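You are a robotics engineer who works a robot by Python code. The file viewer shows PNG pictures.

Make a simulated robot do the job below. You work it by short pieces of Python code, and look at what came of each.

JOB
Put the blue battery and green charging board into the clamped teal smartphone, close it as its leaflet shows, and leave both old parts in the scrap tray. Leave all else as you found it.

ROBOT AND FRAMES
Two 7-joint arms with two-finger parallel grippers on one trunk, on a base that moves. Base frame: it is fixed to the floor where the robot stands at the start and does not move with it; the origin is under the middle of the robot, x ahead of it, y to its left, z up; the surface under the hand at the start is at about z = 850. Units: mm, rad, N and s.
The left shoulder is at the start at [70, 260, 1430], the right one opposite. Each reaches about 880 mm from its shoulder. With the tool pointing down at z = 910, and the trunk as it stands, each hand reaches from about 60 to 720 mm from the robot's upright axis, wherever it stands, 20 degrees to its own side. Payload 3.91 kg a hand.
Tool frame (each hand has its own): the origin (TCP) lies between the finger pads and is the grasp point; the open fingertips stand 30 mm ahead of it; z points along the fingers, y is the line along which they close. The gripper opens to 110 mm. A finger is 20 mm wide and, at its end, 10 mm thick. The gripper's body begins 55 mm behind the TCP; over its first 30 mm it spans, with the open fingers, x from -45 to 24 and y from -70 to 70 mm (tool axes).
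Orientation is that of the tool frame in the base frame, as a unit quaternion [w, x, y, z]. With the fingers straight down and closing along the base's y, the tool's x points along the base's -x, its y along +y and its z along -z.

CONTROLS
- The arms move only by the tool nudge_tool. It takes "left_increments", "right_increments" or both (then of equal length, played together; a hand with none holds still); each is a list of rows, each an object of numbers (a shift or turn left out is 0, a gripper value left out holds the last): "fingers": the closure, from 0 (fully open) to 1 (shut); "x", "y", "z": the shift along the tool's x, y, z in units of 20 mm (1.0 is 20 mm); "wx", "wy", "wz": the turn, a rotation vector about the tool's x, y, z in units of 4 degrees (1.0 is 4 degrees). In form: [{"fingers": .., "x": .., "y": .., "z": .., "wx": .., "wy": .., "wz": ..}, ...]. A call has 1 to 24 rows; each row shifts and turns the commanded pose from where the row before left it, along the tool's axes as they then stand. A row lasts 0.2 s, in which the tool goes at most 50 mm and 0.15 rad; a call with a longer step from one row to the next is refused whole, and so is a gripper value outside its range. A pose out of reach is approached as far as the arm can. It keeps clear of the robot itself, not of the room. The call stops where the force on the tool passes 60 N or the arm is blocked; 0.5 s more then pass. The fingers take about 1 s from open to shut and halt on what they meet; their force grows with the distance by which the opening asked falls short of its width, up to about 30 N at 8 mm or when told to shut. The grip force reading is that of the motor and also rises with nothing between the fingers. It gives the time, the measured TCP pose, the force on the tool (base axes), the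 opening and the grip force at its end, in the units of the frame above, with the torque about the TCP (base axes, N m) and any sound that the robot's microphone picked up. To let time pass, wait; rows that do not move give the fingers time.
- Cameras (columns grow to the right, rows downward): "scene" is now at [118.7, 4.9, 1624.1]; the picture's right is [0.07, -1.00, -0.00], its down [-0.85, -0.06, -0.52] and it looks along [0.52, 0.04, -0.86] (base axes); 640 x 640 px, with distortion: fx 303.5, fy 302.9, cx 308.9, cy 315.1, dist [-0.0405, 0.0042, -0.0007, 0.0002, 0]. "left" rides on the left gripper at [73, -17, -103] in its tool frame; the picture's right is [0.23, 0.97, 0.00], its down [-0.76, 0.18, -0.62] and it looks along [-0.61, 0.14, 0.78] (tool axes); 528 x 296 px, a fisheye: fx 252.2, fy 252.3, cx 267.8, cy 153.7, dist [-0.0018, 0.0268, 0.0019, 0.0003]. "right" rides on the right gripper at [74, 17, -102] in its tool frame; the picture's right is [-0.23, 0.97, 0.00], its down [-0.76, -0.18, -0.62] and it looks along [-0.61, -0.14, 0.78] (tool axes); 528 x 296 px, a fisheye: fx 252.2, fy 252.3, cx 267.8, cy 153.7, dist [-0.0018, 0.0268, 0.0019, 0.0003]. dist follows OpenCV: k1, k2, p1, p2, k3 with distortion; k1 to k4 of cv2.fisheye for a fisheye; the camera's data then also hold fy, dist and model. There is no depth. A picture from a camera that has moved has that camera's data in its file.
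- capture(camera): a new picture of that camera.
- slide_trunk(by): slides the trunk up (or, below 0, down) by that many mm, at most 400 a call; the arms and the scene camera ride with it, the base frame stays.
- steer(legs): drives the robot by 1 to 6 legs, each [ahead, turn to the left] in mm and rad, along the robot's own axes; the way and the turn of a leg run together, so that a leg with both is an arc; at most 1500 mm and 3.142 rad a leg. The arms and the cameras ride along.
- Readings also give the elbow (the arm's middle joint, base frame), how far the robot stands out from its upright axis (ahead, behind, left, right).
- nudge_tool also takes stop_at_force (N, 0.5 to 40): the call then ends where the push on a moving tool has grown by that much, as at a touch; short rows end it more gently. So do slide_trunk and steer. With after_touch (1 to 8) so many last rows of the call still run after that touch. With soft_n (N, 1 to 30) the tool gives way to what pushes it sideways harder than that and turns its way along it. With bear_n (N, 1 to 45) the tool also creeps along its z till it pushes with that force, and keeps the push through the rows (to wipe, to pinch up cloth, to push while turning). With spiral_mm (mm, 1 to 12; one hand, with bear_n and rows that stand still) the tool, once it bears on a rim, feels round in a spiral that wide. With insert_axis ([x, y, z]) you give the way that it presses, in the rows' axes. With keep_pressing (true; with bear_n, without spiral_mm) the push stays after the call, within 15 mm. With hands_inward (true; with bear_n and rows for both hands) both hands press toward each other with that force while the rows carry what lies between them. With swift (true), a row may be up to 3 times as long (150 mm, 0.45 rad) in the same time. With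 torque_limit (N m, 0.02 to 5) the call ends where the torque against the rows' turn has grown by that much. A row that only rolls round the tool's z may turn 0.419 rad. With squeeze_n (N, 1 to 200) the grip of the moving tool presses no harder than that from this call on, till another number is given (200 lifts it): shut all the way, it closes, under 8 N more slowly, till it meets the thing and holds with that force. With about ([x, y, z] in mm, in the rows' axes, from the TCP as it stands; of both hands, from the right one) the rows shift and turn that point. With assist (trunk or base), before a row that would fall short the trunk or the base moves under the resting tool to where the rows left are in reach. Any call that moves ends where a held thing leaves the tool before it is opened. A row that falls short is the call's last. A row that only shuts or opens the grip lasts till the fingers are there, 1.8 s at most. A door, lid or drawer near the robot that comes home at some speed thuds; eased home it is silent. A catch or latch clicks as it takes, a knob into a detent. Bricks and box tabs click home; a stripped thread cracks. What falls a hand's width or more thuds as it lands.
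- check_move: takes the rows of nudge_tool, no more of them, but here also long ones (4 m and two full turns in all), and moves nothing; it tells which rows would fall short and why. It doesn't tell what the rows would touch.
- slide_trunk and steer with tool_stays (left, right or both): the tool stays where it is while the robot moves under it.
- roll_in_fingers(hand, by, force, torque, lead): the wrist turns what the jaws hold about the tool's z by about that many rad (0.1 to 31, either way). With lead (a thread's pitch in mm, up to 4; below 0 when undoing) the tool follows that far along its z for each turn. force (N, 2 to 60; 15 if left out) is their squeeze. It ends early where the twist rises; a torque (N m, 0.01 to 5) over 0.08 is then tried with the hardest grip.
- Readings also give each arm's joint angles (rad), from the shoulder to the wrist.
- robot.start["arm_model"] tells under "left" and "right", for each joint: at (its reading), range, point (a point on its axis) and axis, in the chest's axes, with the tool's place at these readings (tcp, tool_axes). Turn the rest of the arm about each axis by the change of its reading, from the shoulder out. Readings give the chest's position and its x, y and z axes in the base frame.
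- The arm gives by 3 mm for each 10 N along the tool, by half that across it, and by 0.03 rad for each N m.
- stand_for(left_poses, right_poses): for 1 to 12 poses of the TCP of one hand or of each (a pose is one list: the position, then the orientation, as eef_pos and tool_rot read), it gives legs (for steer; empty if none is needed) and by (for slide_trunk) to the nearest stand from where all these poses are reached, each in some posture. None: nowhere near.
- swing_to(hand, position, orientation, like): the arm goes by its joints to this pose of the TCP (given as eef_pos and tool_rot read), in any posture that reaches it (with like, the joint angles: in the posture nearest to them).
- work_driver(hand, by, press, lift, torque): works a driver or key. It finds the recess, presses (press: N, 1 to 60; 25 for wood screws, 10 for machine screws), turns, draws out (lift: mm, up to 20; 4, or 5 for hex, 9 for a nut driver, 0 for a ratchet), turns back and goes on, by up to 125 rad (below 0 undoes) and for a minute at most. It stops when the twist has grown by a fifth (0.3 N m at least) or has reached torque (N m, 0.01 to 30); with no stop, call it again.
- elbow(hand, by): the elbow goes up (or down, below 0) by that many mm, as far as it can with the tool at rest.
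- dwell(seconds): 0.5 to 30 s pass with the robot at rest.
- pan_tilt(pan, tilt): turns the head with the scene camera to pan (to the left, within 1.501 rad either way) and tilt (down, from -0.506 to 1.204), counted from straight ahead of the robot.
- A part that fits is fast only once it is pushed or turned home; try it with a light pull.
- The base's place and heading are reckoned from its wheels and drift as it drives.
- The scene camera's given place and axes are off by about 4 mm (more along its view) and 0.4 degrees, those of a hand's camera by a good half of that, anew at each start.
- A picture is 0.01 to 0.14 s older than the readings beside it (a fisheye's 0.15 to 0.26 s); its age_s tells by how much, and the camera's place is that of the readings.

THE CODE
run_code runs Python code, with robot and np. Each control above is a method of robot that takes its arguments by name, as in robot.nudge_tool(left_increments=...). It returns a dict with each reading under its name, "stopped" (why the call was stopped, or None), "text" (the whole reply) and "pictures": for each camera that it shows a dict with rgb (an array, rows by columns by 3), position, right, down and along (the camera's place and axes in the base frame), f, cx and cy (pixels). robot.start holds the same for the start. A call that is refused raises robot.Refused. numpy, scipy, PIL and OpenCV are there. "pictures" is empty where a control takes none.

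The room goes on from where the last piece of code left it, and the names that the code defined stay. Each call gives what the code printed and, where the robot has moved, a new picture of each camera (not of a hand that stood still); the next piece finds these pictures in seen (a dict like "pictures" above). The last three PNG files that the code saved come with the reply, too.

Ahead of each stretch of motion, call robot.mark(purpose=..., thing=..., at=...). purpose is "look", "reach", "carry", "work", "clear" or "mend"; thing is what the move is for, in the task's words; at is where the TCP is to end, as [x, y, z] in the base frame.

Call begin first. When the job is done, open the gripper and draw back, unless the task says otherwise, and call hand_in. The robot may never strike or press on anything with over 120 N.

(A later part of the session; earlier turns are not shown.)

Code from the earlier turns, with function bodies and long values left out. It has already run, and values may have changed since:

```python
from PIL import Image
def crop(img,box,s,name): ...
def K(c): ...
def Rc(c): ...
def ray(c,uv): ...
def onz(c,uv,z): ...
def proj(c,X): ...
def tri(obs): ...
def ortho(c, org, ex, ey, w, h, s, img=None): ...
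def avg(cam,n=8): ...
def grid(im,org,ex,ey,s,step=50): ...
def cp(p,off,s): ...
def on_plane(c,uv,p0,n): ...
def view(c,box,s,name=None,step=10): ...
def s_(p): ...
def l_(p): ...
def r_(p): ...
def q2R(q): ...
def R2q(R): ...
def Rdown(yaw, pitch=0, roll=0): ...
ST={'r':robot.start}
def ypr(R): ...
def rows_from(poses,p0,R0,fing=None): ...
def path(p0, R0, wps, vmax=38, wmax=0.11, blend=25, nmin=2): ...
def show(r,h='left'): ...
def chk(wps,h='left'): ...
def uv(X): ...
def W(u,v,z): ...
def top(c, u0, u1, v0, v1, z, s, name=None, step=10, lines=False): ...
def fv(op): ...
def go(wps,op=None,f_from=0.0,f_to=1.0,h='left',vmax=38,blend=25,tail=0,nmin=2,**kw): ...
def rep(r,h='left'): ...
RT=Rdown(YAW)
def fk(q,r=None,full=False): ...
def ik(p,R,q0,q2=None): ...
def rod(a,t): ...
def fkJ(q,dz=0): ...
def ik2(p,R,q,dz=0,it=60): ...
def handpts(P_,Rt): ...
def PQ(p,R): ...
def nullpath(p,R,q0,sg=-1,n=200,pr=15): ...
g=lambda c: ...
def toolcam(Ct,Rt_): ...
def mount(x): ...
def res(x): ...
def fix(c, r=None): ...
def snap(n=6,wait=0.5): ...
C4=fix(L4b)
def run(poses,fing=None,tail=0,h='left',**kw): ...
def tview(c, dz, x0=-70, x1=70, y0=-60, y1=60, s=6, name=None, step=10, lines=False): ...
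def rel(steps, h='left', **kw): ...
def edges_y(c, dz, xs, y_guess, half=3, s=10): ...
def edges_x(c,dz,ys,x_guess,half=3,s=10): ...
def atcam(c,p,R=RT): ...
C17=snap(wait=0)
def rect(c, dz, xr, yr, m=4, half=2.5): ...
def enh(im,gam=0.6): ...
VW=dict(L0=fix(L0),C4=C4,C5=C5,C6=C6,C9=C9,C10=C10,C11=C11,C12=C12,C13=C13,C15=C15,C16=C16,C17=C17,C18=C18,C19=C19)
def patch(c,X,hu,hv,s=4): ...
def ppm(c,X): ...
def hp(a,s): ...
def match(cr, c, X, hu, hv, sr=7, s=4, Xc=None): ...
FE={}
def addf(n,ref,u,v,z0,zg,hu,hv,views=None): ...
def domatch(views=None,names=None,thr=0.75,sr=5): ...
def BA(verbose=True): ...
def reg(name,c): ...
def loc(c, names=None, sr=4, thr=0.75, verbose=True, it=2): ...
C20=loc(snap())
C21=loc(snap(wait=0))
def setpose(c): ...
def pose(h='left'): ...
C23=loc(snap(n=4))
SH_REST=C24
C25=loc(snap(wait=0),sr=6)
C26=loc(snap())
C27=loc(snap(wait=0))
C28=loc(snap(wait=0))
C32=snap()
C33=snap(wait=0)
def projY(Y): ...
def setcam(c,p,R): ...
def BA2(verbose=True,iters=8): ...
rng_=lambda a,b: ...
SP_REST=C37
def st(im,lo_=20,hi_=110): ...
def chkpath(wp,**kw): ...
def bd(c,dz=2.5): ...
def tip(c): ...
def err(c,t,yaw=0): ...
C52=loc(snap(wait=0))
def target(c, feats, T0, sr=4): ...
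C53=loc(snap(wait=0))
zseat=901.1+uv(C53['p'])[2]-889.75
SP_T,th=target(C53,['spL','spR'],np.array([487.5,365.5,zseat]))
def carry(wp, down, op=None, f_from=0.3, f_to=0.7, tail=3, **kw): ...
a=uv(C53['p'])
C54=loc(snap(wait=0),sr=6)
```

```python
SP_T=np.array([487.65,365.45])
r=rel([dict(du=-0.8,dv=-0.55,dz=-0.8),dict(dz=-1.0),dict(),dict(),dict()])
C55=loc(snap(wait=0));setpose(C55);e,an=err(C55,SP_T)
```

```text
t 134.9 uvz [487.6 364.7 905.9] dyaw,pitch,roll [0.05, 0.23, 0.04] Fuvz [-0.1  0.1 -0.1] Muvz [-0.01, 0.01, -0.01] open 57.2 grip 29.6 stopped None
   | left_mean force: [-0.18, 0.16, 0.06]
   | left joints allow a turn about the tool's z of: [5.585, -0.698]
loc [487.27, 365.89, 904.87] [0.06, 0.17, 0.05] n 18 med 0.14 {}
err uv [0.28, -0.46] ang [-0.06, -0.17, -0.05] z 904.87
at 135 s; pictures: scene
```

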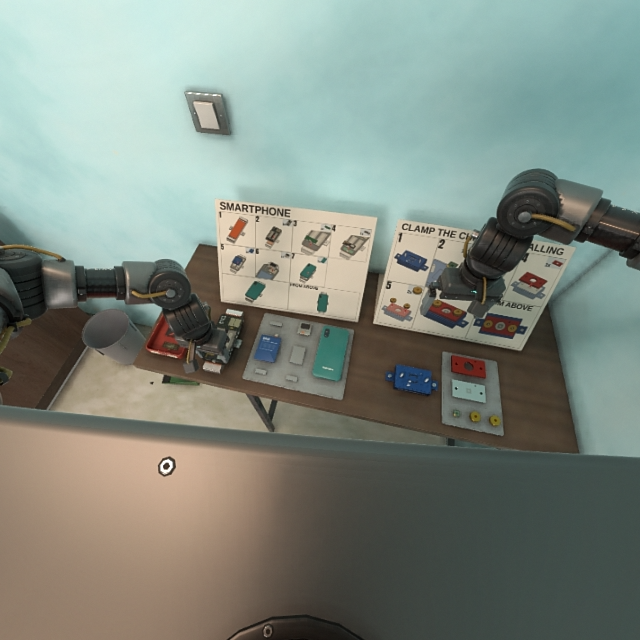

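```python
r=rel([dict(dv=-0.4,du=0.05,dz=-0.6)]+[dict(dz=-0.55)]*11,stop_at_force=6)
C56=loc(snap());setpose(C56);e,an=err(C56,SP_T)
target(C56,['spL','spR'],uv(C56['p']))
Image.fromarray(enh(np.hstack([tview(c,-1,-30,30,-40,40,10) for c in (C32,C56)]),0.7)).save('a.png')
```

```text
t 137.6 uvz [486.9 364.6 902.1] dyaw,pitch,roll [-0.08, 0.07, 0.25] Fuvz [0.8 0.2 0.6] Muvz [0.06, 0.05, -0.04] open 57.2 grip 30.1 stopped stopped in row 11 (left hand): the force on the tool changed by as much as was asked; the commanded pose now lies on the row's line, as far along as the tool got
   | left joints allow a turn about the tool's z of: [5.585, -0.698]
   | heard: snap
   | stopped in row 11 (left hand): the force on the tool changed by as much as was asked; the commanded pose now lies on the row's line, as far along as the tool got
t 138.1 uvz [486.9 364.6 902.1] dyaw,pitch,roll [-0.08, 0.07, 0.25] Fuvz [-0.4  0.2  0. ] Muvz [0.07, 0.05, 0.0] open 57.2 grip 30.1 stopped None
   | left_mean force: [-0.64, 0.03, 0.3]
loc [487.65, 365.24, 901.2] [0.06, 0.09, 0.25] n 17 med 0.09 {}
err uv [-0.05, 0.06] ang [-0.06, -0.09, -0.25] z 901.20
spL [-0.02, -0.29] 0.90; spR [0.03, -0.05] 0.96; 
target [487.64, 365.41] turn -0.10 scale 0.9923
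at 138 s; pictures: scene, left, a.png
```

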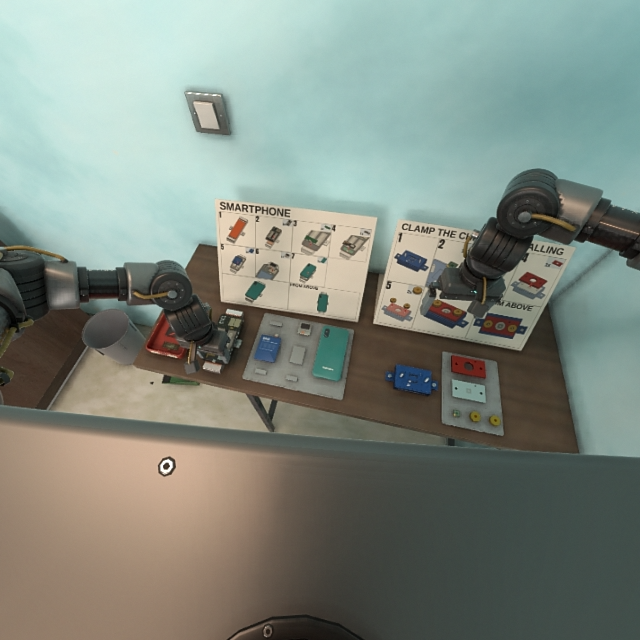

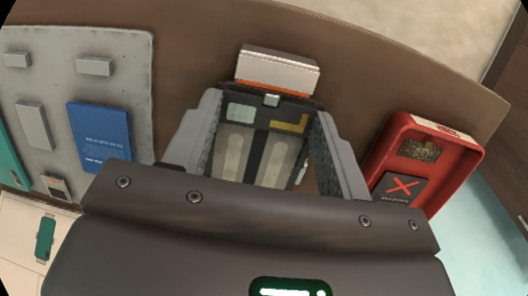

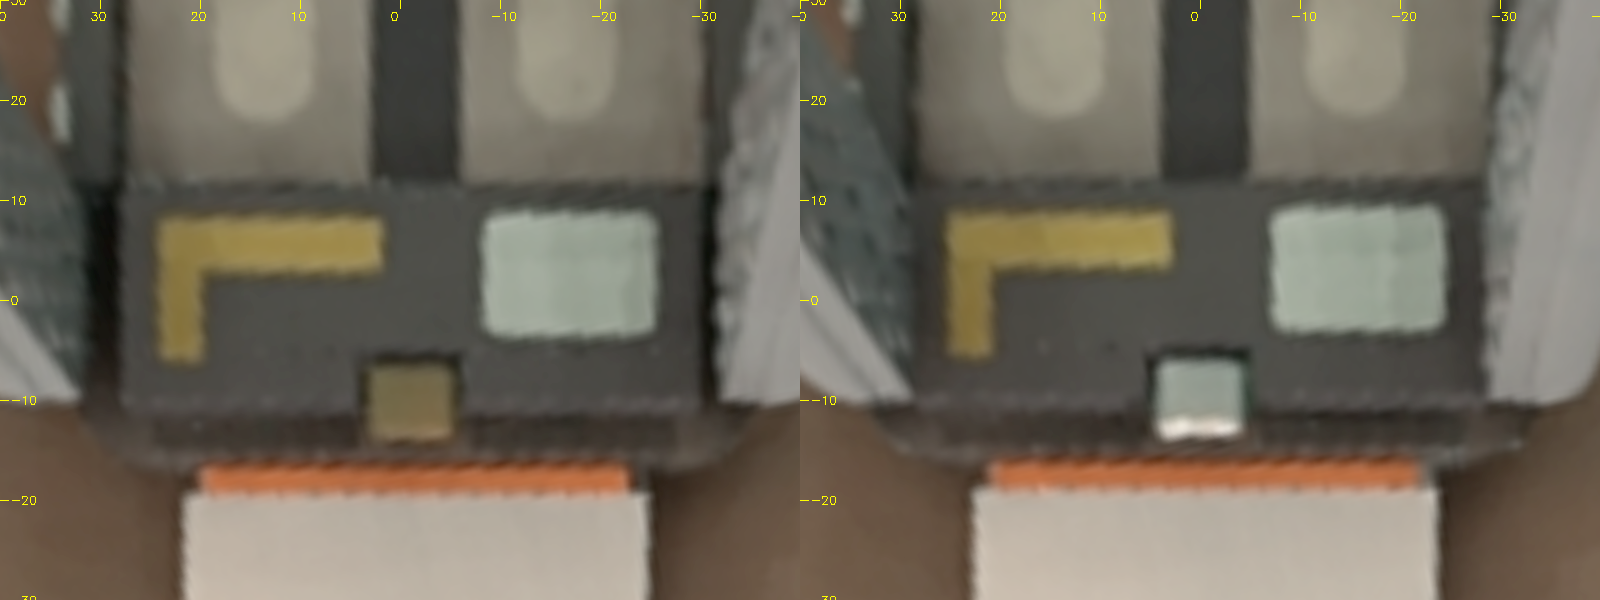

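```python
robot.mark(purpose='clear',thing='speaker module in the phone',at=W(487.6,365.4,915).tolist())
r=rel([dict(op=65),dict(),dict()])
C57=loc(snap(wait=0,n=4));setpose(C57);target(C57,['spL','spR'],uv(C57['p']))
for n in ('spL','spR'): FE[n]['gone']=False
offs=[]
for n in ('ob_logo','ob_mah','ob_crush'):
    f=FE[n];Xr=uv(onz(VW[f['ref']],f['px'],f['X'][2])[0])
    for c in (C4,C17,C25,C28):
        Xc=Xr+[10.5,-128.3,-10.1];m=match(VW[f['ref']],c,Xr,f['hu'],f['hv'],sr=4,Xc=Xc)
        if m and m[1]>.7: X=uv(onz(c,m[0],861.85)[0]);offs.append(X-f['X']);print(n,np.round(X-f['X'],2).tolist(),round(m[1],2))
NB=np.array([538.9,365.5,900.4])+np.mean(offs,0);print(NB)
a=uv(C57['p'])
robot.mark(purpose='reach',thing='blue battery',at=W(*NB).tolist())
r=carry([(W(a[0],a[1],919),RT),(W(NB[0]-2,NB[1]+5,917),RT),(W(NB[0],NB[1],903),RT)],[3,2,1],op=67,blend=8,vmax=28)
C58=loc(snap(wait=0),sr=6);setpose(C58);e,an=err(C58,NB)
Image.fromarray(enh(tview(C58,uv(C58['p'])[2]-30-861.85,-50,60,-50,50,8),0.8)).save('a.png')
```

```text
t 139.1 uvz [486.9 364.7 902. ] dyaw,pitch,roll [0.05, -0.0, 0.0] Fuvz [-0.4  0.1  0.5] Muvz [-0.02, -0.02, 0.02] open 64.9 grip 0.2 stopped None
   | left_mean force: [-0.31, -0.11, 0.13]
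   | left joints allow a turn about the tool's z of: [5.585, -0.698]
loc [487.66, 365.36, 901.09] [0.07, -0.07, 0.04] n 18 med 0.08 {'earR': 1.5}
spL [0.1, -0.1] 0.98; spR [0.0, -0.05] 0.99; 
target [487.61, 365.44] turn 0.17 scale 0.9983
ob_logo [10.19, -127.97, -10.12] 0.94
ob_logo [10.28, -127.99, -10.12] 0.94
ob_logo [10.24, -128.03, -10.12] 0.94
ob_logo [10.26, -127.97, -10.12] 0.94
ob_mah [10.22, -127.92, -10.17] 0.94
ob_mah [10.32, -127.94, -10.17] 0.93
ob_mah [10.28, -127.8, -10.17] 0.93
ob_mah [10.29, -127.87, -10.17] 0.94
ob_crush [10.2, -127.91, -10.24] 0.93
ob_crush [10.3, -127.94, -10.24] 0.91
ob_crush [10.27, -127.9, -10.24] 0.93
ob_crush [10.3, -127.88, -10.24] 0.93
[549.2 237.6 890.2]
t 142.1 uvz [550.5 235.6 898.6] dyaw,pitch,roll [-0.08, -0.34, -0.06] Fuvz [0.  1.2 0.5] Muvz [-0.04, -0.01, 0.02] open 67.4 grip 0.1 stopped None
   | left_mean force: [-0.23, -0.12, 0.25]
   | left joints allow a turn about the tool's z of: [5.934, -0.524]
loc [549.01, 236.05, 897.7] [-0.09, -0.2, 0.09] n 20 med 0.17 {'jawR': 1.3}
err uv [0.27, 1.47] ang [0.09, 0.2, -0.09] z 897.70
at 142 s; pictures: scene, left, a.png
```

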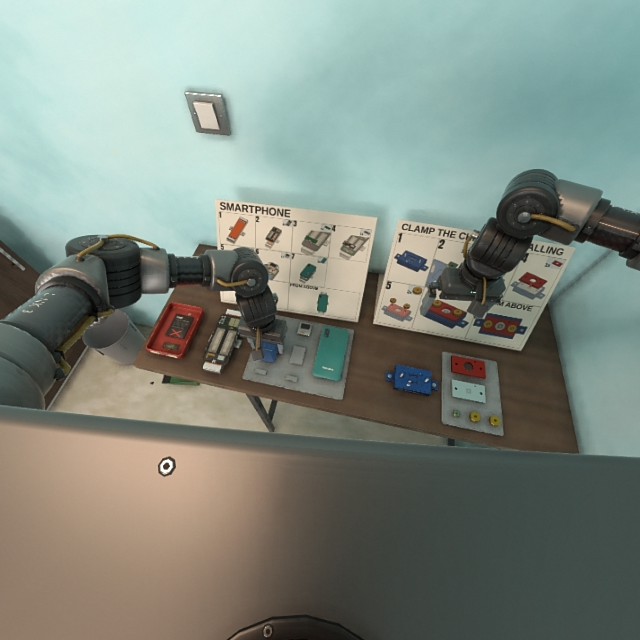

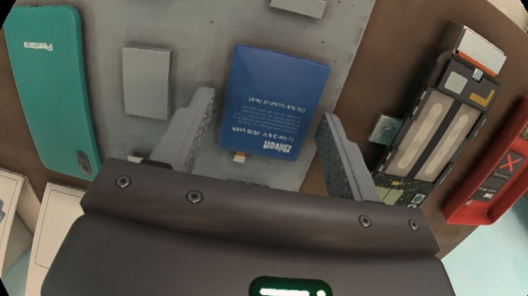

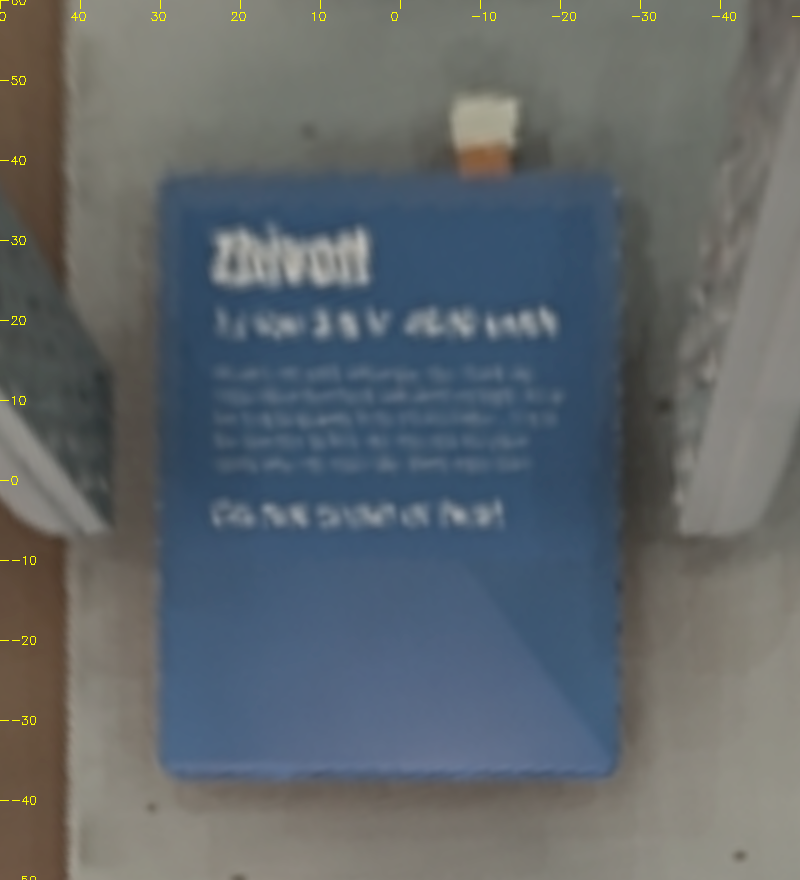

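```python
r=rel([dict(du=0.1,dv=0.9,dz=-2.5),dict(dz=-2.5),dict(dz=-1.5),dict(dz=-0.7,op=62),dict(),dict(op=0),dict(),dict()])
for n in ('nb_logo','nb_mah','nb_crush','nb_plug'): FE[n]['gone']=True
C59=loc(snap(wait=0));setpose(C59)
zseatB=uv(C59['p'])[2]+10.15;print(zseatB)
OB=['ob_logo','ob_mah','ob_crush']
target(C26,OB,uv(C26['p']));target(C28,OB,np.array([538.9,365.5,900.0]))
BT_T,th=target(C59,OB,np.array([538.9,365.5,zseatB]))
Image.fromarray(enh(np.hstack([tview(c,-1.8,-50,60,-45,45,8) for c in (C28,C59)]),0.7)).save('a.png')
```

```text
t 144.7 uvz [550.1 238.1 892.3] dyaw,pitch,roll [-0.08, 0.09, 0.13] Fuvz [-0.   0.3 -0.2] Muvz [-0.0, -0.02, 0.03] open 56.9 grip 29.9 stopped None
   | left_mean force: [0.02, -0.02, 0.22]
   | left joints allow a turn about the tool's z of: [5.76, -0.698]
loc [549.08, 238.55, 890.8] [-0.01, 0.05, 0.2] n 16 med 0.23 {'mb0': 0.9, 'clNL': 0.7, 'chip': 1.8}
900.9462157998787
ob_logo [-0.06, -0.02] 0.97; ob_mah [-0.03, -0.02] 0.96; ob_crush [-0.05, -0.03] 0.89; 
target [538.96, 364.54] turn -0.04 scale 0.9999
ob_logo [-0.09, 0.07] 0.97; ob_mah [-0.05, 0.1] 0.95; ob_crush [-0.04, 0.02] 0.92; 
target [538.96, 365.44] turn -0.10 scale 0.9985
ob_logo [0.14, 0.07] 0.92; ob_mah [0.12, 0.08] 0.92; ob_crush [0.28, 0.03] 0.89; 
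target [538.72, 365.44] turn -0.02 scale 0.9965
at 145 s; pictures: scene, left, a.png
```

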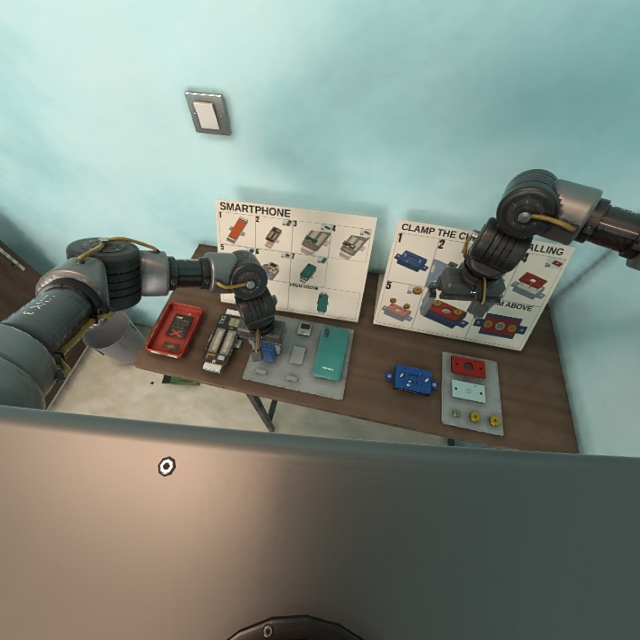

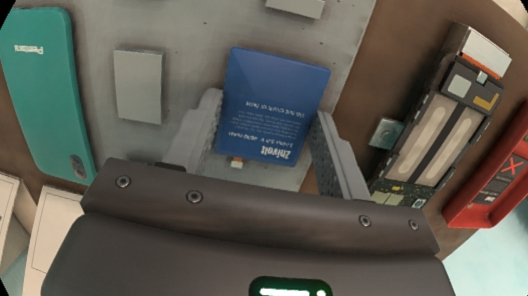

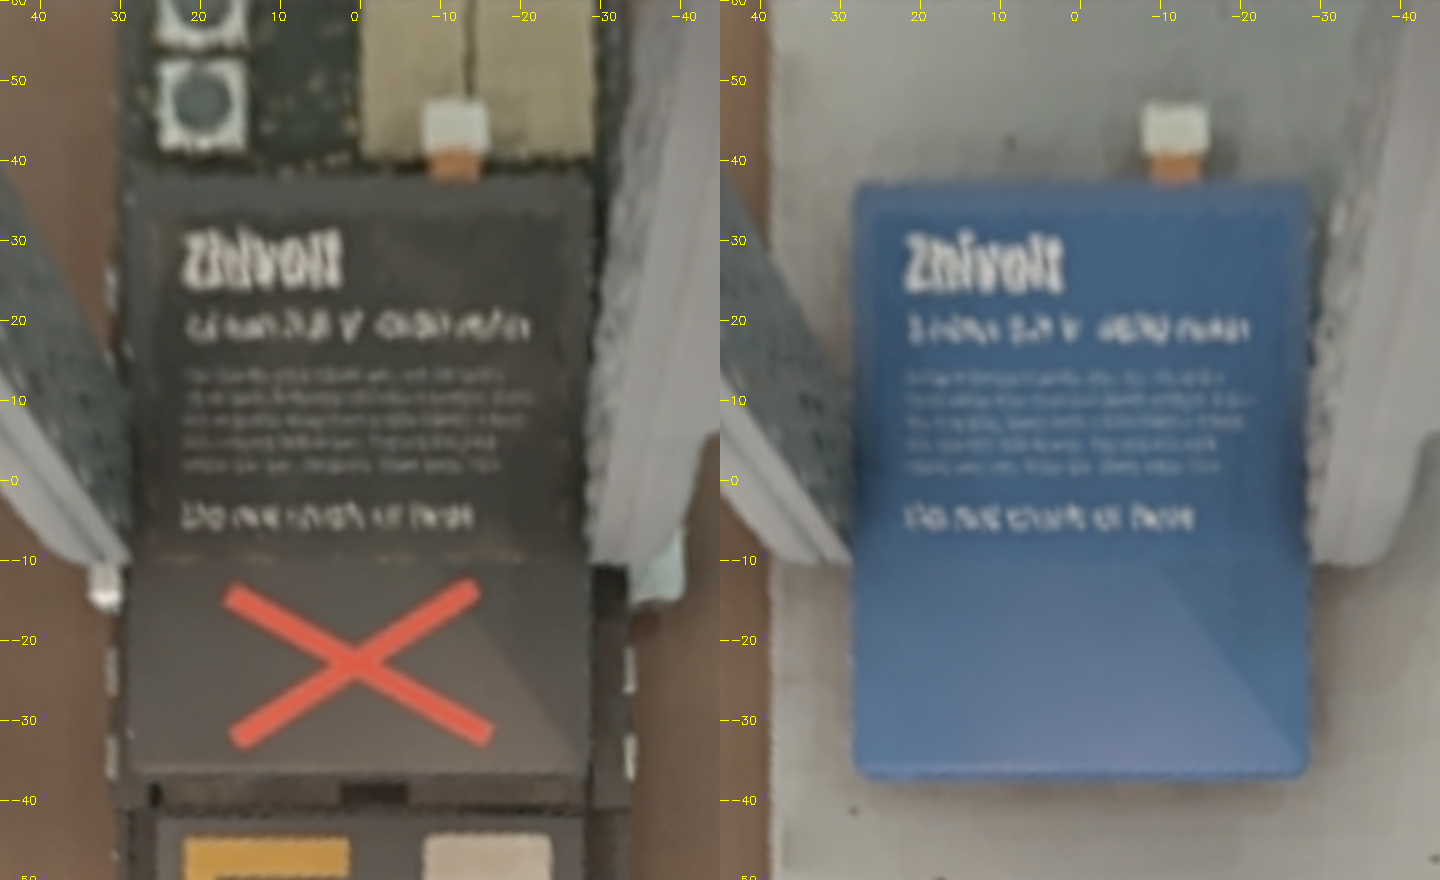

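```python
a=uv(C59['p']);cv_=BT_T[1]-1.0
robot.mark(purpose='carry',thing='blue battery into the phone',at=W(BT_T[0],BT_T[1],901).tolist())
r=carry([(W(a[0],a[1]+1,917),RT),(W(BT_T[0],cv_-5,919),RT),(W(BT_T[0],cv_,914),RT)],[3,2,1],blend=8,vmax=28)
C60=loc(snap(wait=0),sr=6);setpose(C60);e,an=err(C60,BT_T)
target(C60,OB,np.array([538.9,365.5,zseatB]))
Image.fromarray(enh(np.hstack([tview(c,-1.8,-70,60,-45,45,7) for c in (C28,C60)]),0.7)).save('a.png')
```

```text
t 147.6 uvz [539.7 362.8 907.8] dyaw,pitch,roll [-0.2, -0.13, -0.6] Fuvz [ 0.3  0.4 -0.6] Muvz [-0.01, -0.0, 0.0] open 56.9 grip 29.7 stopped None
   | left_mean force: [0.29, -0.23, -0.16]
   | left joints allow a turn about the tool's z of: [5.585, -0.698]
loc [539.08, 363.49, 907.34] [-0.18, -0.21, -0.49] n 14 med 0.12 {'mc1': 0.6}
err uv [-0.25, 2.23] ang [0.18, 0.21, 0.49] z 907.34
ob_logo [0.14, 0.08] 0.92; ob_mah [0.11, 0.08] 0.92; ob_crush [0.27, 0.03] 0.89; 
target [538.72, 365.44] turn -0.02 scale 0.9968
at 148 s; pictures: scene, left, a.png
```

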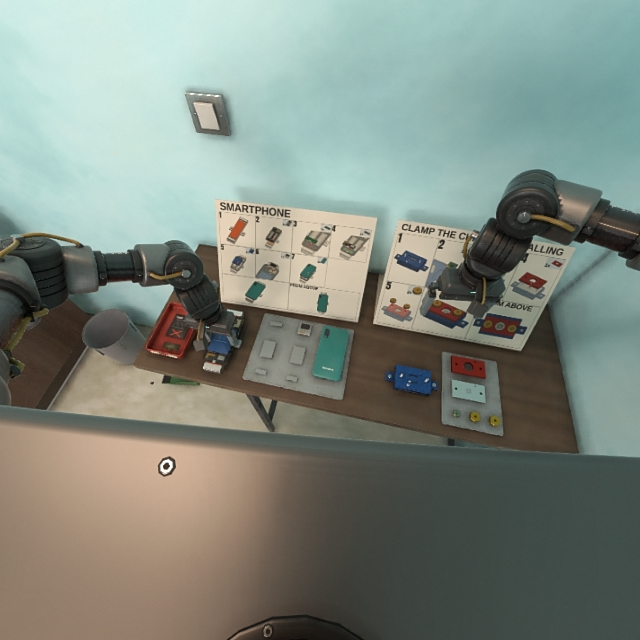

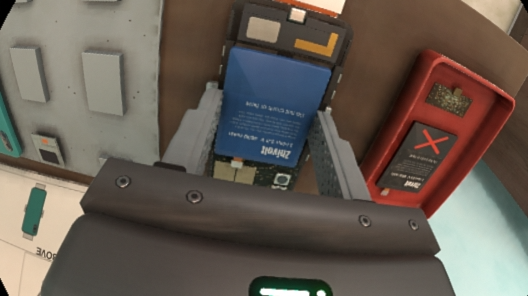

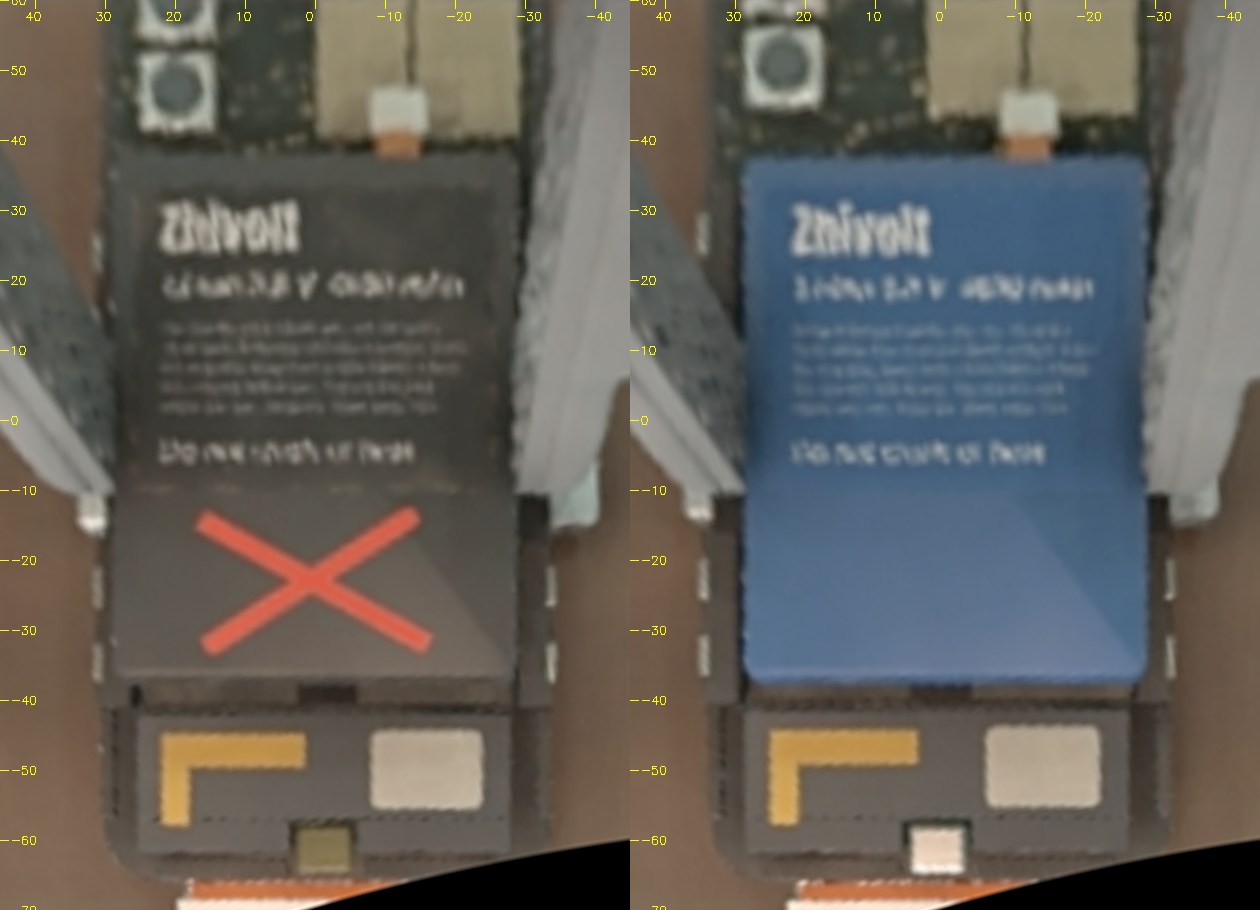

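```python
r=rel([dict(du=-0.2,dv=1.5,dz=-0.4,droll=0.35,dyaw=0.1,dpitch=0.1),dict(dz=-0.7),dict(),dict(),dict()])
C61=loc(snap(wait=0));setpose(C61);e,an=err(C61,BT_T)
```

```text
t 148.7 uvz [539.9 364.1 906.8] dyaw,pitch,roll [-0.31, 0.23, 0.04] Fuvz [ 0.2 -0.5 -0.3] Muvz [-0.01, 0.01, -0.02] open 56.9 grip 29.9 stopped None
   | left_mean force: [0.12, -0.3, -0.4]
   | left joints allow a turn about the tool's z of: [5.585, -0.698]
loc [538.92, 365.35, 906.17] [-0.18, 0.2, 0.1] n 15 med 0.16 {'mc1': 0.7}
err uv [-0.31, 0.03] ang [0.18, -0.2, -0.1] z 906.17
at 149 s; pictures: scene
```

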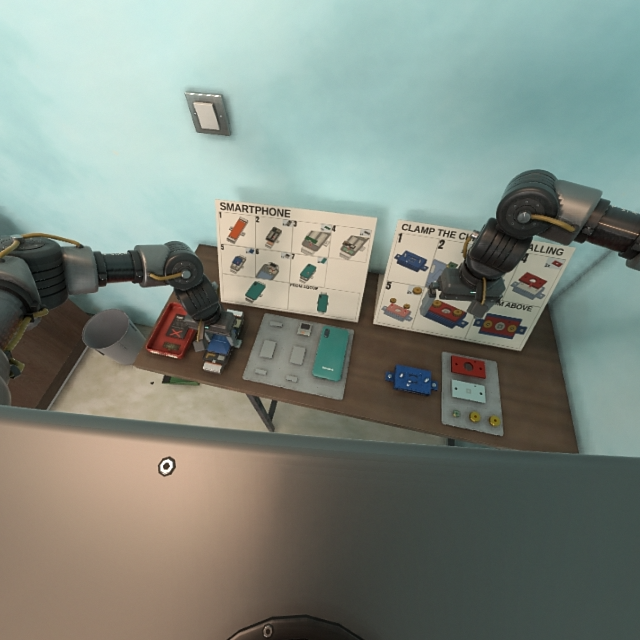

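```python
r=rel([dict(du=-0.15,dz=-0.8)]+[dict(dz=-0.7)]*4+[dict(dz=-0.55)]*9,stop_at_force=7)
C62=loc(snap());setpose(C62);e,an=err(C62,BT_T)
target(C62,OB,uv(C62['p']))
Image.fromarray(enh(np.hstack([tview(c,-1.8,-70,60,-45,45,7) for c in (C27,C62)]),0.7)).save('a.png')
```

```text
t 152.1 uvz [539.2 364.4 901.1] dyaw,pitch,roll [-0.31, 0.23, 0.04] Fuvz [ 0.6 -0.2 -3. ] Muvz [-0.04, 0.04, -0.02] open 56.9 grip 29.5 stopped stopped in row 14 (left hand): the force on the tool changed by as much as was asked; the commanded pose now lies on the row's line, as far along as the tool got
   | left joints allow a turn about the tool's z of: [5.585, -0.873]
   | heard: snap
   | stopped in row 14 (left hand): the force on the tool changed by as much as was asked; the commanded pose now lies on the row's line, as far along as the tool got
t 152.6 uvz [539.2 364.4 901.1] dyaw,pitch,roll [-0.31, 0.23, 0.04] Fuvz [ 2. -0. -5.] Muvz [-0.01, 0.01, 0.0] open 56.9 grip 29.8 stopped None
   | left_mean force: [0.64, -0.11, -2.79]
loc [538.55, 365.36, 900.94] [-0.15, 0.15, 0.05] n 17 med 0.12 {'mc1': 0.7}
err uv [0.08, 0.05] ang [0.15, -0.15, -0.05] z 900.94
ob_logo [-0.2, -0.06] 0.92; ob_mah [-0.24, -0.05] 0.93; ob_crush [-0.08, -0.09] 0.89; 
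target [538.72, 365.43] turn -0.00 scale 0.9969
at 153 s; pictures: scene, left, a.png
```

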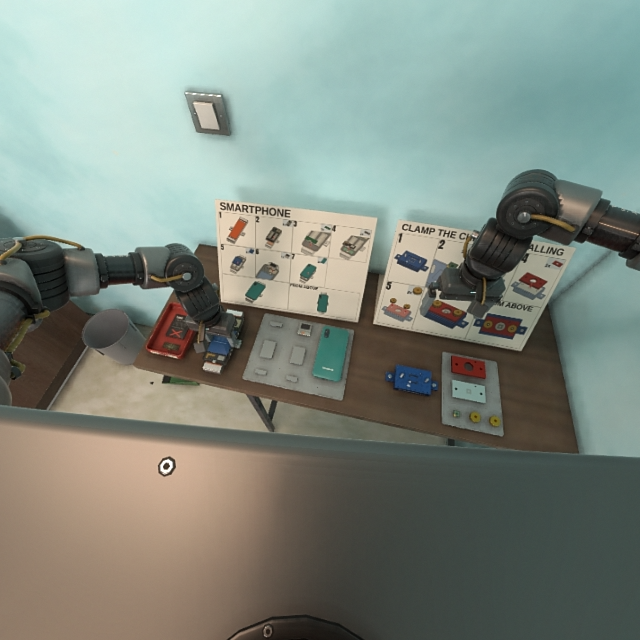

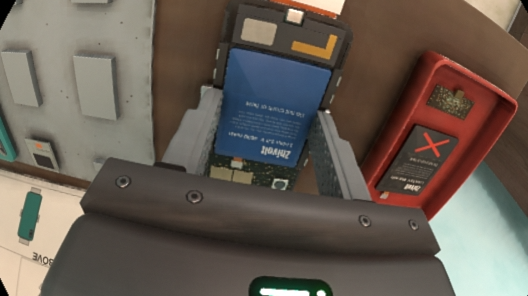

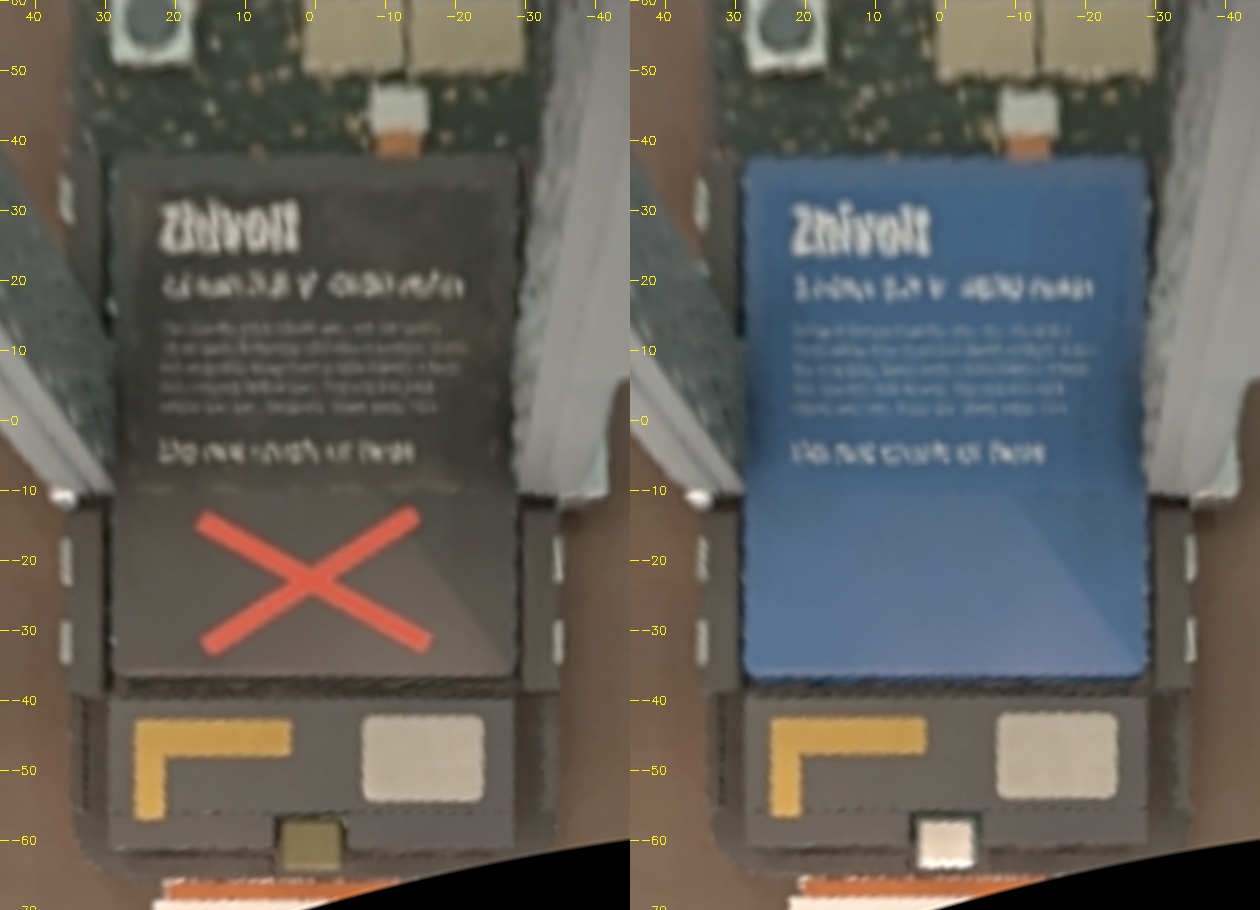

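```python
robot.mark(purpose='clear',thing='blue battery in the phone',at=W(538.6,365.4,918).tolist())
r=rel([dict(op=65),dict(),dict()])
C63=loc(snap(wait=0,n=4));setpose(C63);target(C63,OB,uv(C63['p']))
for n in OB: FE[n]['gone']=False
a=uv(C63['p']);b=uv(SH_REST['p'])+[-0.2,0.25,0];print(b)
robot.mark(purpose='reach',thing='shield plate',at=W(*b).tolist())
r=carry([(W(a[0],a[1],920),RT),(W(b[0]-3,b[1]+8,917),RT),(W(b[0],b[1]+0.7,902),RT)],[3,2,1],op=45,f_from=.35,f_to=.8,blend=10,vmax=32)
C64=loc(snap(wait=0),sr=6);setpose(C64);e,an=err(C64,b)
dzs=uv(C64['p'])[2]-uv(SH_REST['p'])[2]
o=rect(C64,dzs,(0,16.5),(-12.5,12.5),m=3,half=2.8)
Image.fromarray(enh(tview(C64,dzs,-40,40,-50,50,8),0.8)).save('a.png')
Image.fromarray(enh(top(C64,560,650,310,410,870,8),0.7)).save('b.png')
```

```text
t 154.6 uvz [539.2 364.3 901. ] dyaw,pitch,roll [-0.31, 0.23, 0.04] Fuvz [-0.3 -0.5 -1.2] Muvz [-0.02, 0.0, -0.03] open 64.8 grip 0.1 stopped None
   | left_mean force: [0.45, 0.06, -0.63]
   | left joints allow a turn about the tool's z of: [5.585, -0.873]
loc [538.52, 365.39, 900.82] [-0.14, 0.17, 0.08] n 17 med 0.20 {'mc1': 0.7}
ob_logo [-0.18, -0.05] 0.92; ob_mah [-0.18, -0.06] 0.92; ob_crush [-0.08, -0.08] 0.90; 
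target [538.67, 365.46] turn -0.02 scale 0.9978
[631.3 151.9 889.6]
t 158.8 uvz [633.6 152.  896.4] dyaw,pitch,roll [0.05, -0.25, 0.07] Fuvz [ 0.9 -0.1  1.2] Muvz [0.05, 0.02, 0.0] open 44.8 grip 0.1 stopped None
   | left_mean force: [-0.19, -0.06, -0.51]
   | left joints allow a turn about the tool's z of: [5.76, -2.443]
loc [632.12, 152.09, 896.54] [0.04, -0.09, 0.12] n 11 med 0.09 {}
err uv [-0.8, -0.25] ang [-0.04, 0.09, -0.12] z 896.54
{'l': 12.75, 'r': -12.99, 'f': 16.02, 'n': -0.72, 'cu': 7.65, 'cv': -0.12, 'L': 16.74, 'Wd': 25.74} [0.12, -0.06, -0.52, -0.12]
at 159 s; pictures: scene, right, left, a.png, b.png
```

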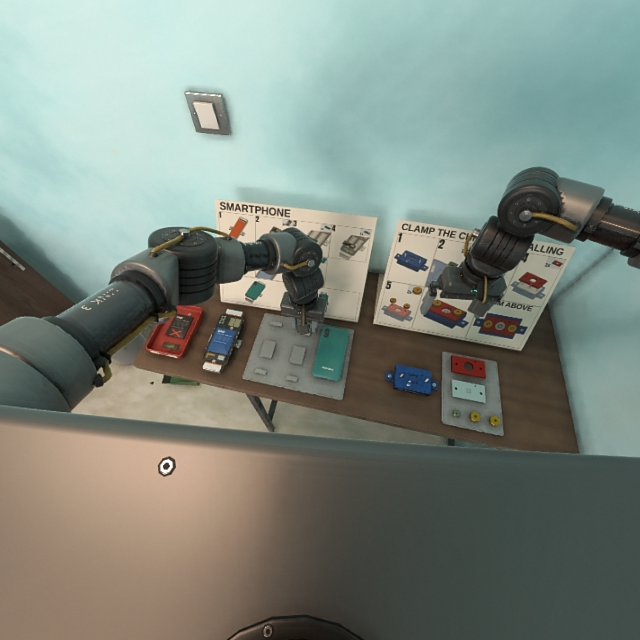

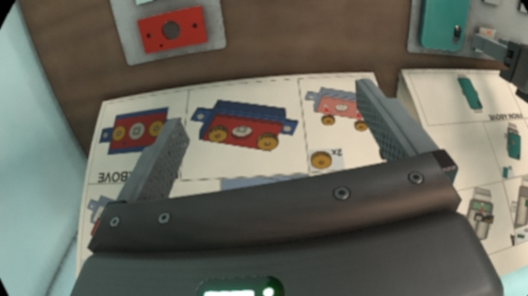

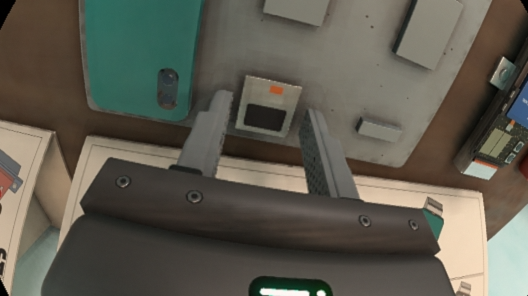

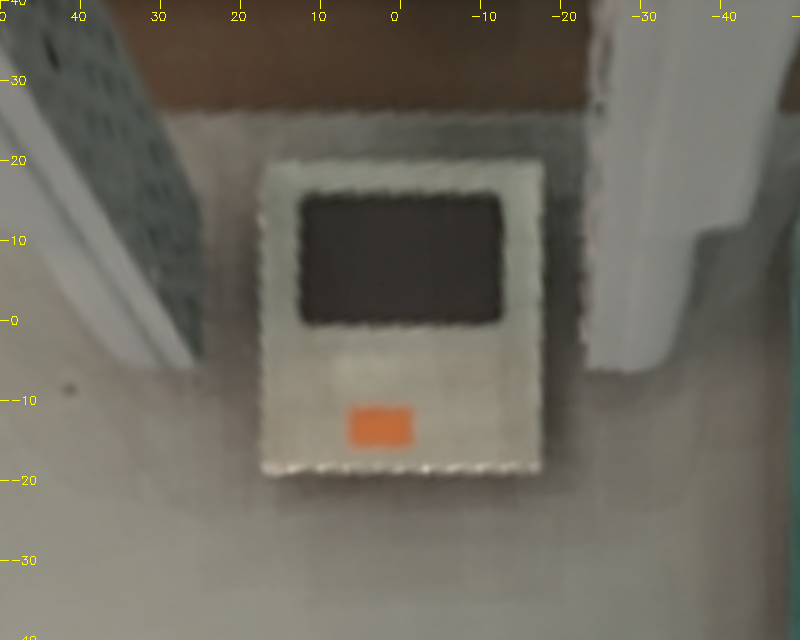

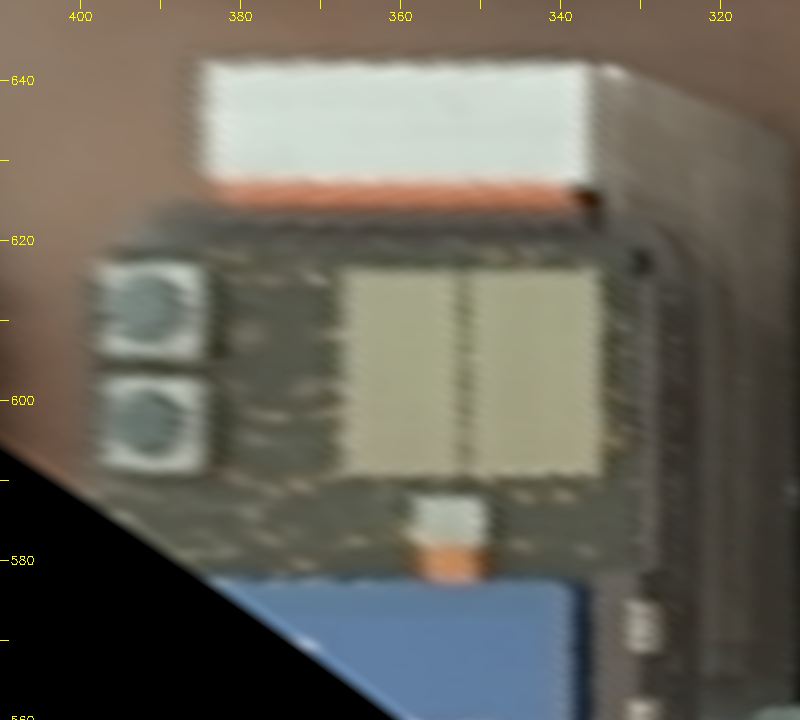

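```python
print(ST['r']['right_eef_pos'],ST['r']['chest position'],ST['r']['right_contact_force'])
r=rel([dict(du=-0.3,dv=-0.1,dz=-2.5),dict(dz=-2.2),dict(dz=-1.3),dict(dz=-0.6,op=40),dict(),dict(),dict()])
C65=loc(snap(wait=0));setpose(C65)
o=rect(C65,uv(C65['p'])[2]-uv(SH_REST['p'])[2],(0,16.5),(-12.5,12.5),m=3,half=2.2)
```

```text
[549.0, -390.3, 1072.6] [119.3, -11.7, 1430.7] [1.2, 0.5, -0.2]
t 160.6 uvz [632.  151.7 888.9] dyaw,pitch,roll [0.05, -0.25, 0.07] Fuvz [ 0.  -0.6  0.5] Muvz [-0.01, -0.0, 0.0] open 39.8 grip 0.0 stopped None
   | left_mean force: [0.13, 0.1, 0.14]
   | left joints allow a turn about the tool's z of: [5.76, -2.443]
loc [631.23, 152.04, 888.66] [0.12, -0.23, 0.03] n 11 med 0.10 {}
{'l': 12.85, 'r': -12.95, 'f': 17.44, 'n': 0.59, 'cu': 9.02, 'cv': -0.05, 'L': 16.85, 'Wd': 25.8} [0.55, 0.89, 0.32, -0.14]
at 161 s; pictures: scene, left
```

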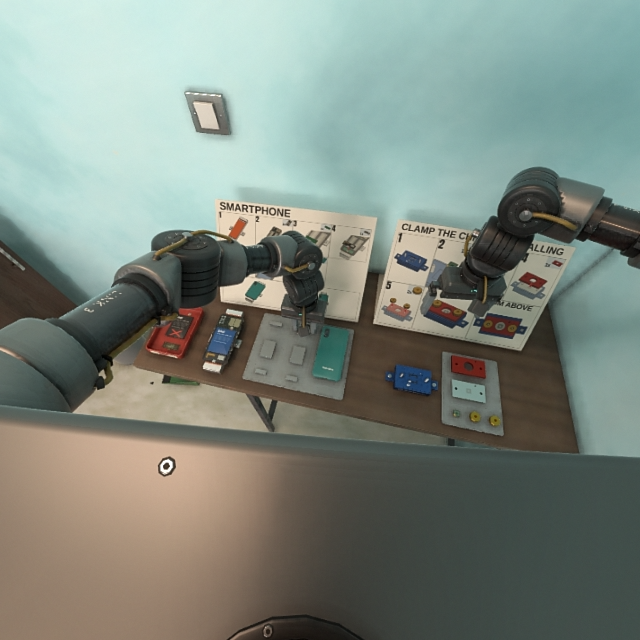

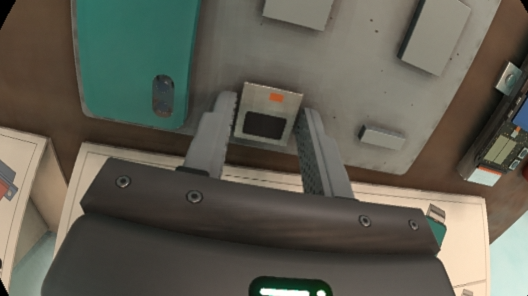

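```python
r=rel([dict(dz=0.7),dict(),dict(op=0),dict(),dict()])
C66=loc(snap(wait=0));setpose(C66)
zseatS=901.6+uv(C66['p'])[2]-889.8;print(zseatS)
SH=['sh_patch','sh_or']
target(C20,SH,uv(C20['p']));target(C23,SH,uv(C20['p']))
SH_T,th=target(C66,SH,np.array([597,351,zseatS]))
for c in (C23,C66): o=rect(c,0,(0,16.5),(-12.5,12.5),m=3,half=2.2)
```

```text
t 161.9 uvz [632.4 152.  890.7] dyaw,pitch,roll [0.05, -0.25, 0.07] Fuvz [0.3 0.3 0.7] Muvz [0.03, 0.0, 0.01] open 34.2 grip 30.3 stopped None
   | left_mean force: [0.17, 0.27, 0.69]
   | left joints allow a turn about the tool's z of: [5.76, -2.443]
loc [631.34, 152.92, 889.51] [0.11, -0.2, 0.04] n 11 med 0.10 {}
901.311109209716
sh_patch [-0.2, -0.08] 0.98; sh_or [-0.04, 0.04] 0.97; 
target [597.36, 350.89] turn 0.38 scale 0.9932
sh_patch [-0.13, -0.06] 0.98; sh_or [-0.23, -0.01] 0.96; 
target [597.42, 350.91] turn 0.10 scale 1.0045
sh_patch [0.23, 0.09] 0.97; sh_or [0.1, 0.1] 0.95; 
target [596.83, 350.9] turn -0.02 scale 1.0062
{'l': 13.04, 'r': -12.72, 'f': 16.55, 'n': -0.13, 'cu': 8.21, 'cv': 0.16, 'L': 16.68, 'Wd': 25.75} [0.2, -0.28, -0.23, -0.41]
{'l': 13.21, 'r': -12.74, 'f': 17.49, 'n': 0.63, 'cu': 9.06, 'cv': 0.24, 'L': 16.86, 'Wd': 25.95} [0.04, 0.16, 0.02, -1.1]
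at 162 s; pictures: scene, left
```

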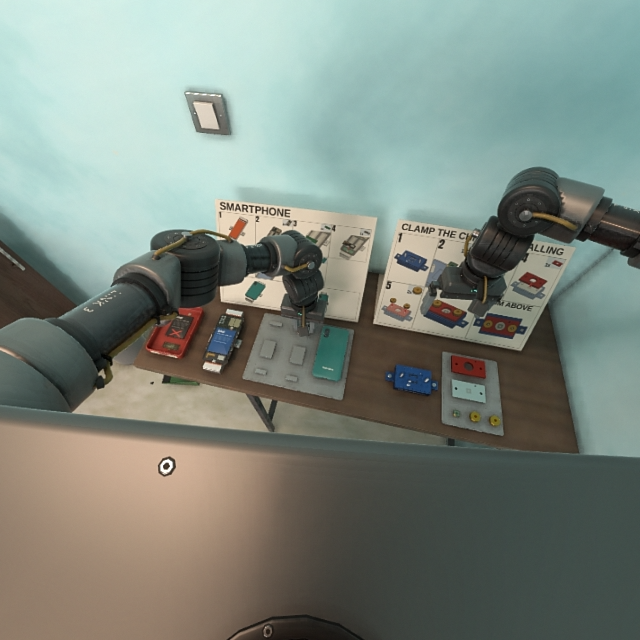

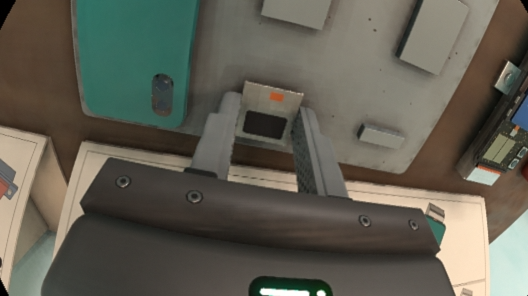

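```python
r=rel([dict(op=38.5),dict(dz=0.9,dv=-0.2),dict(),dict(op=0),dict(),dict()])
C67=loc(snap(wait=0));setpose(C67)
o=rect(C67,0,(0,16.5),(-12.5,12.5),m=3,half=2.2)
zseatS=901.6+uv(C67['p'])[2]-889.9;print(zseatS)
SH_T,th=target(C67,SH,np.array([597,351,zseatS]))
```

```text
t 163.9 uvz [632.9 152.  891.9] dyaw,pitch,roll [0.05, -0.25, 0.07] Fuvz [-0.1 -0.6  0.1] Muvz [-0.01, -0.01, 0.05] open 34.2 grip 29.6 stopped None
   | left_mean force: [0.1, 0.17, 0.02]
   | left joints allow a turn about the tool's z of: [5.76, -2.443]
loc [631.92, 152.25, 891.22] [0.1, -0.23, -0.01] n 11 med 0.11 {}
{'l': 12.93, 'r': -12.74, 'f': 16.39, 'n': -0.3, 'cu': 8.05, 'cv': 0.09, 'L': 16.7, 'Wd': 25.67} [0.86, 0.24, 0.27, 0.0]
902.9232412413652
sh_patch [0.22, 0.14] 0.97; sh_or [-0.08, 0.21] 0.96; 
target [596.93, 350.83] turn 0.08 scale 1.0140
at 164 s; pictures: scene
```

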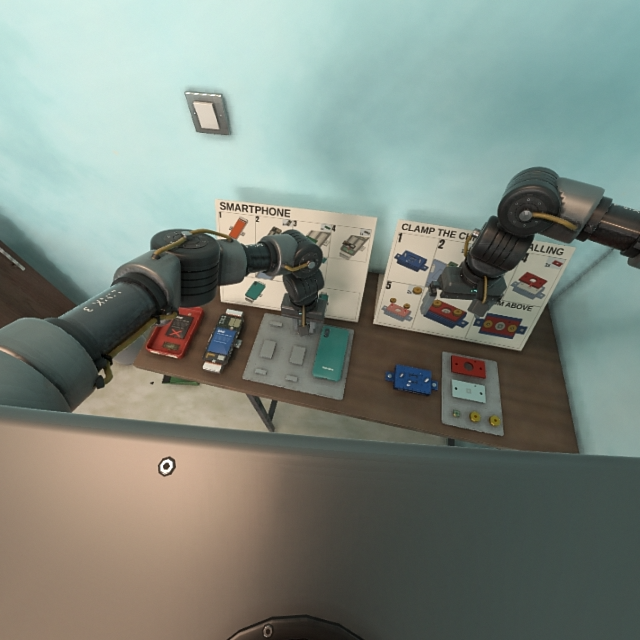

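```python
zseatS=902.3
SH_T,th=target(C67,SH,np.array([597,351,zseatS]))
a=uv(C67['p'])
robot.mark(purpose='carry',thing='shield plate into the phone',at=W(SH_T[0],SH_T[1],902.2).tolist())
r=carry([(W(a[0],a[1]+1,914),RT),(W(SH_T[0]+1,SH_T[1]-6,918),RT),(W(SH_T[0],SH_T[1],913),RT)],[3,2,1],blend=8,vmax=26)
C68=loc(snap(wait=0),sr=6);setpose(C68);e,an=err(C68,SH_T)
o=rect(C68,0,(0,16.5),(-12.5,12.5),m=3,half=2.2)
target(C68,SH,np.array([597,351,zseatS]))
Image.fromarray(enh(np.hstack([tview(c,0,-50,45,-35,55,8) for c in (C21,C68)]),0.7)).save('a.png')
```

```text
sh_patch [-0.17, 0.06] 0.97; sh_or [-0.36, 0.12] 0.96; 
target [597.26, 350.91] turn 0.08 scale 1.0092
t 167.4 uvz [597.6 349.6 907.7] dyaw,pitch,roll [0.05, -0.13, 0.09] Fuvz [-0.3 -0.7  0.5] Muvz [0.0, 0.0, 0.03] open 34.2 grip 29.8 stopped None
   | left_mean force: [0.28, 0.11, -0.23]
   | left joints allow a turn about the tool's z of: [5.585, -0.873]
loc [596.59, 350.24, 907.26] [0.13, -0.29, -0.01] n 15 med 0.11 {}
err uv [0.84, 0.67] ang [-0.13, 0.29, 0.01] z 907.26
{'l': 12.92, 'r': -12.74, 'f': 16.39, 'n': -0.31, 'cu': 8.04, 'cv': 0.09, 'L': 16.7, 'Wd': 25.67} [1.51, 0.23, 0.14, 0.03]
sh_patch [-0.23, 0.05] 0.98; sh_or [-0.14, 0.11] 0.98; 
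target [597.18, 350.92] turn 0.18 scale 0.9964
at 167 s; pictures: scene, left, a.png
```

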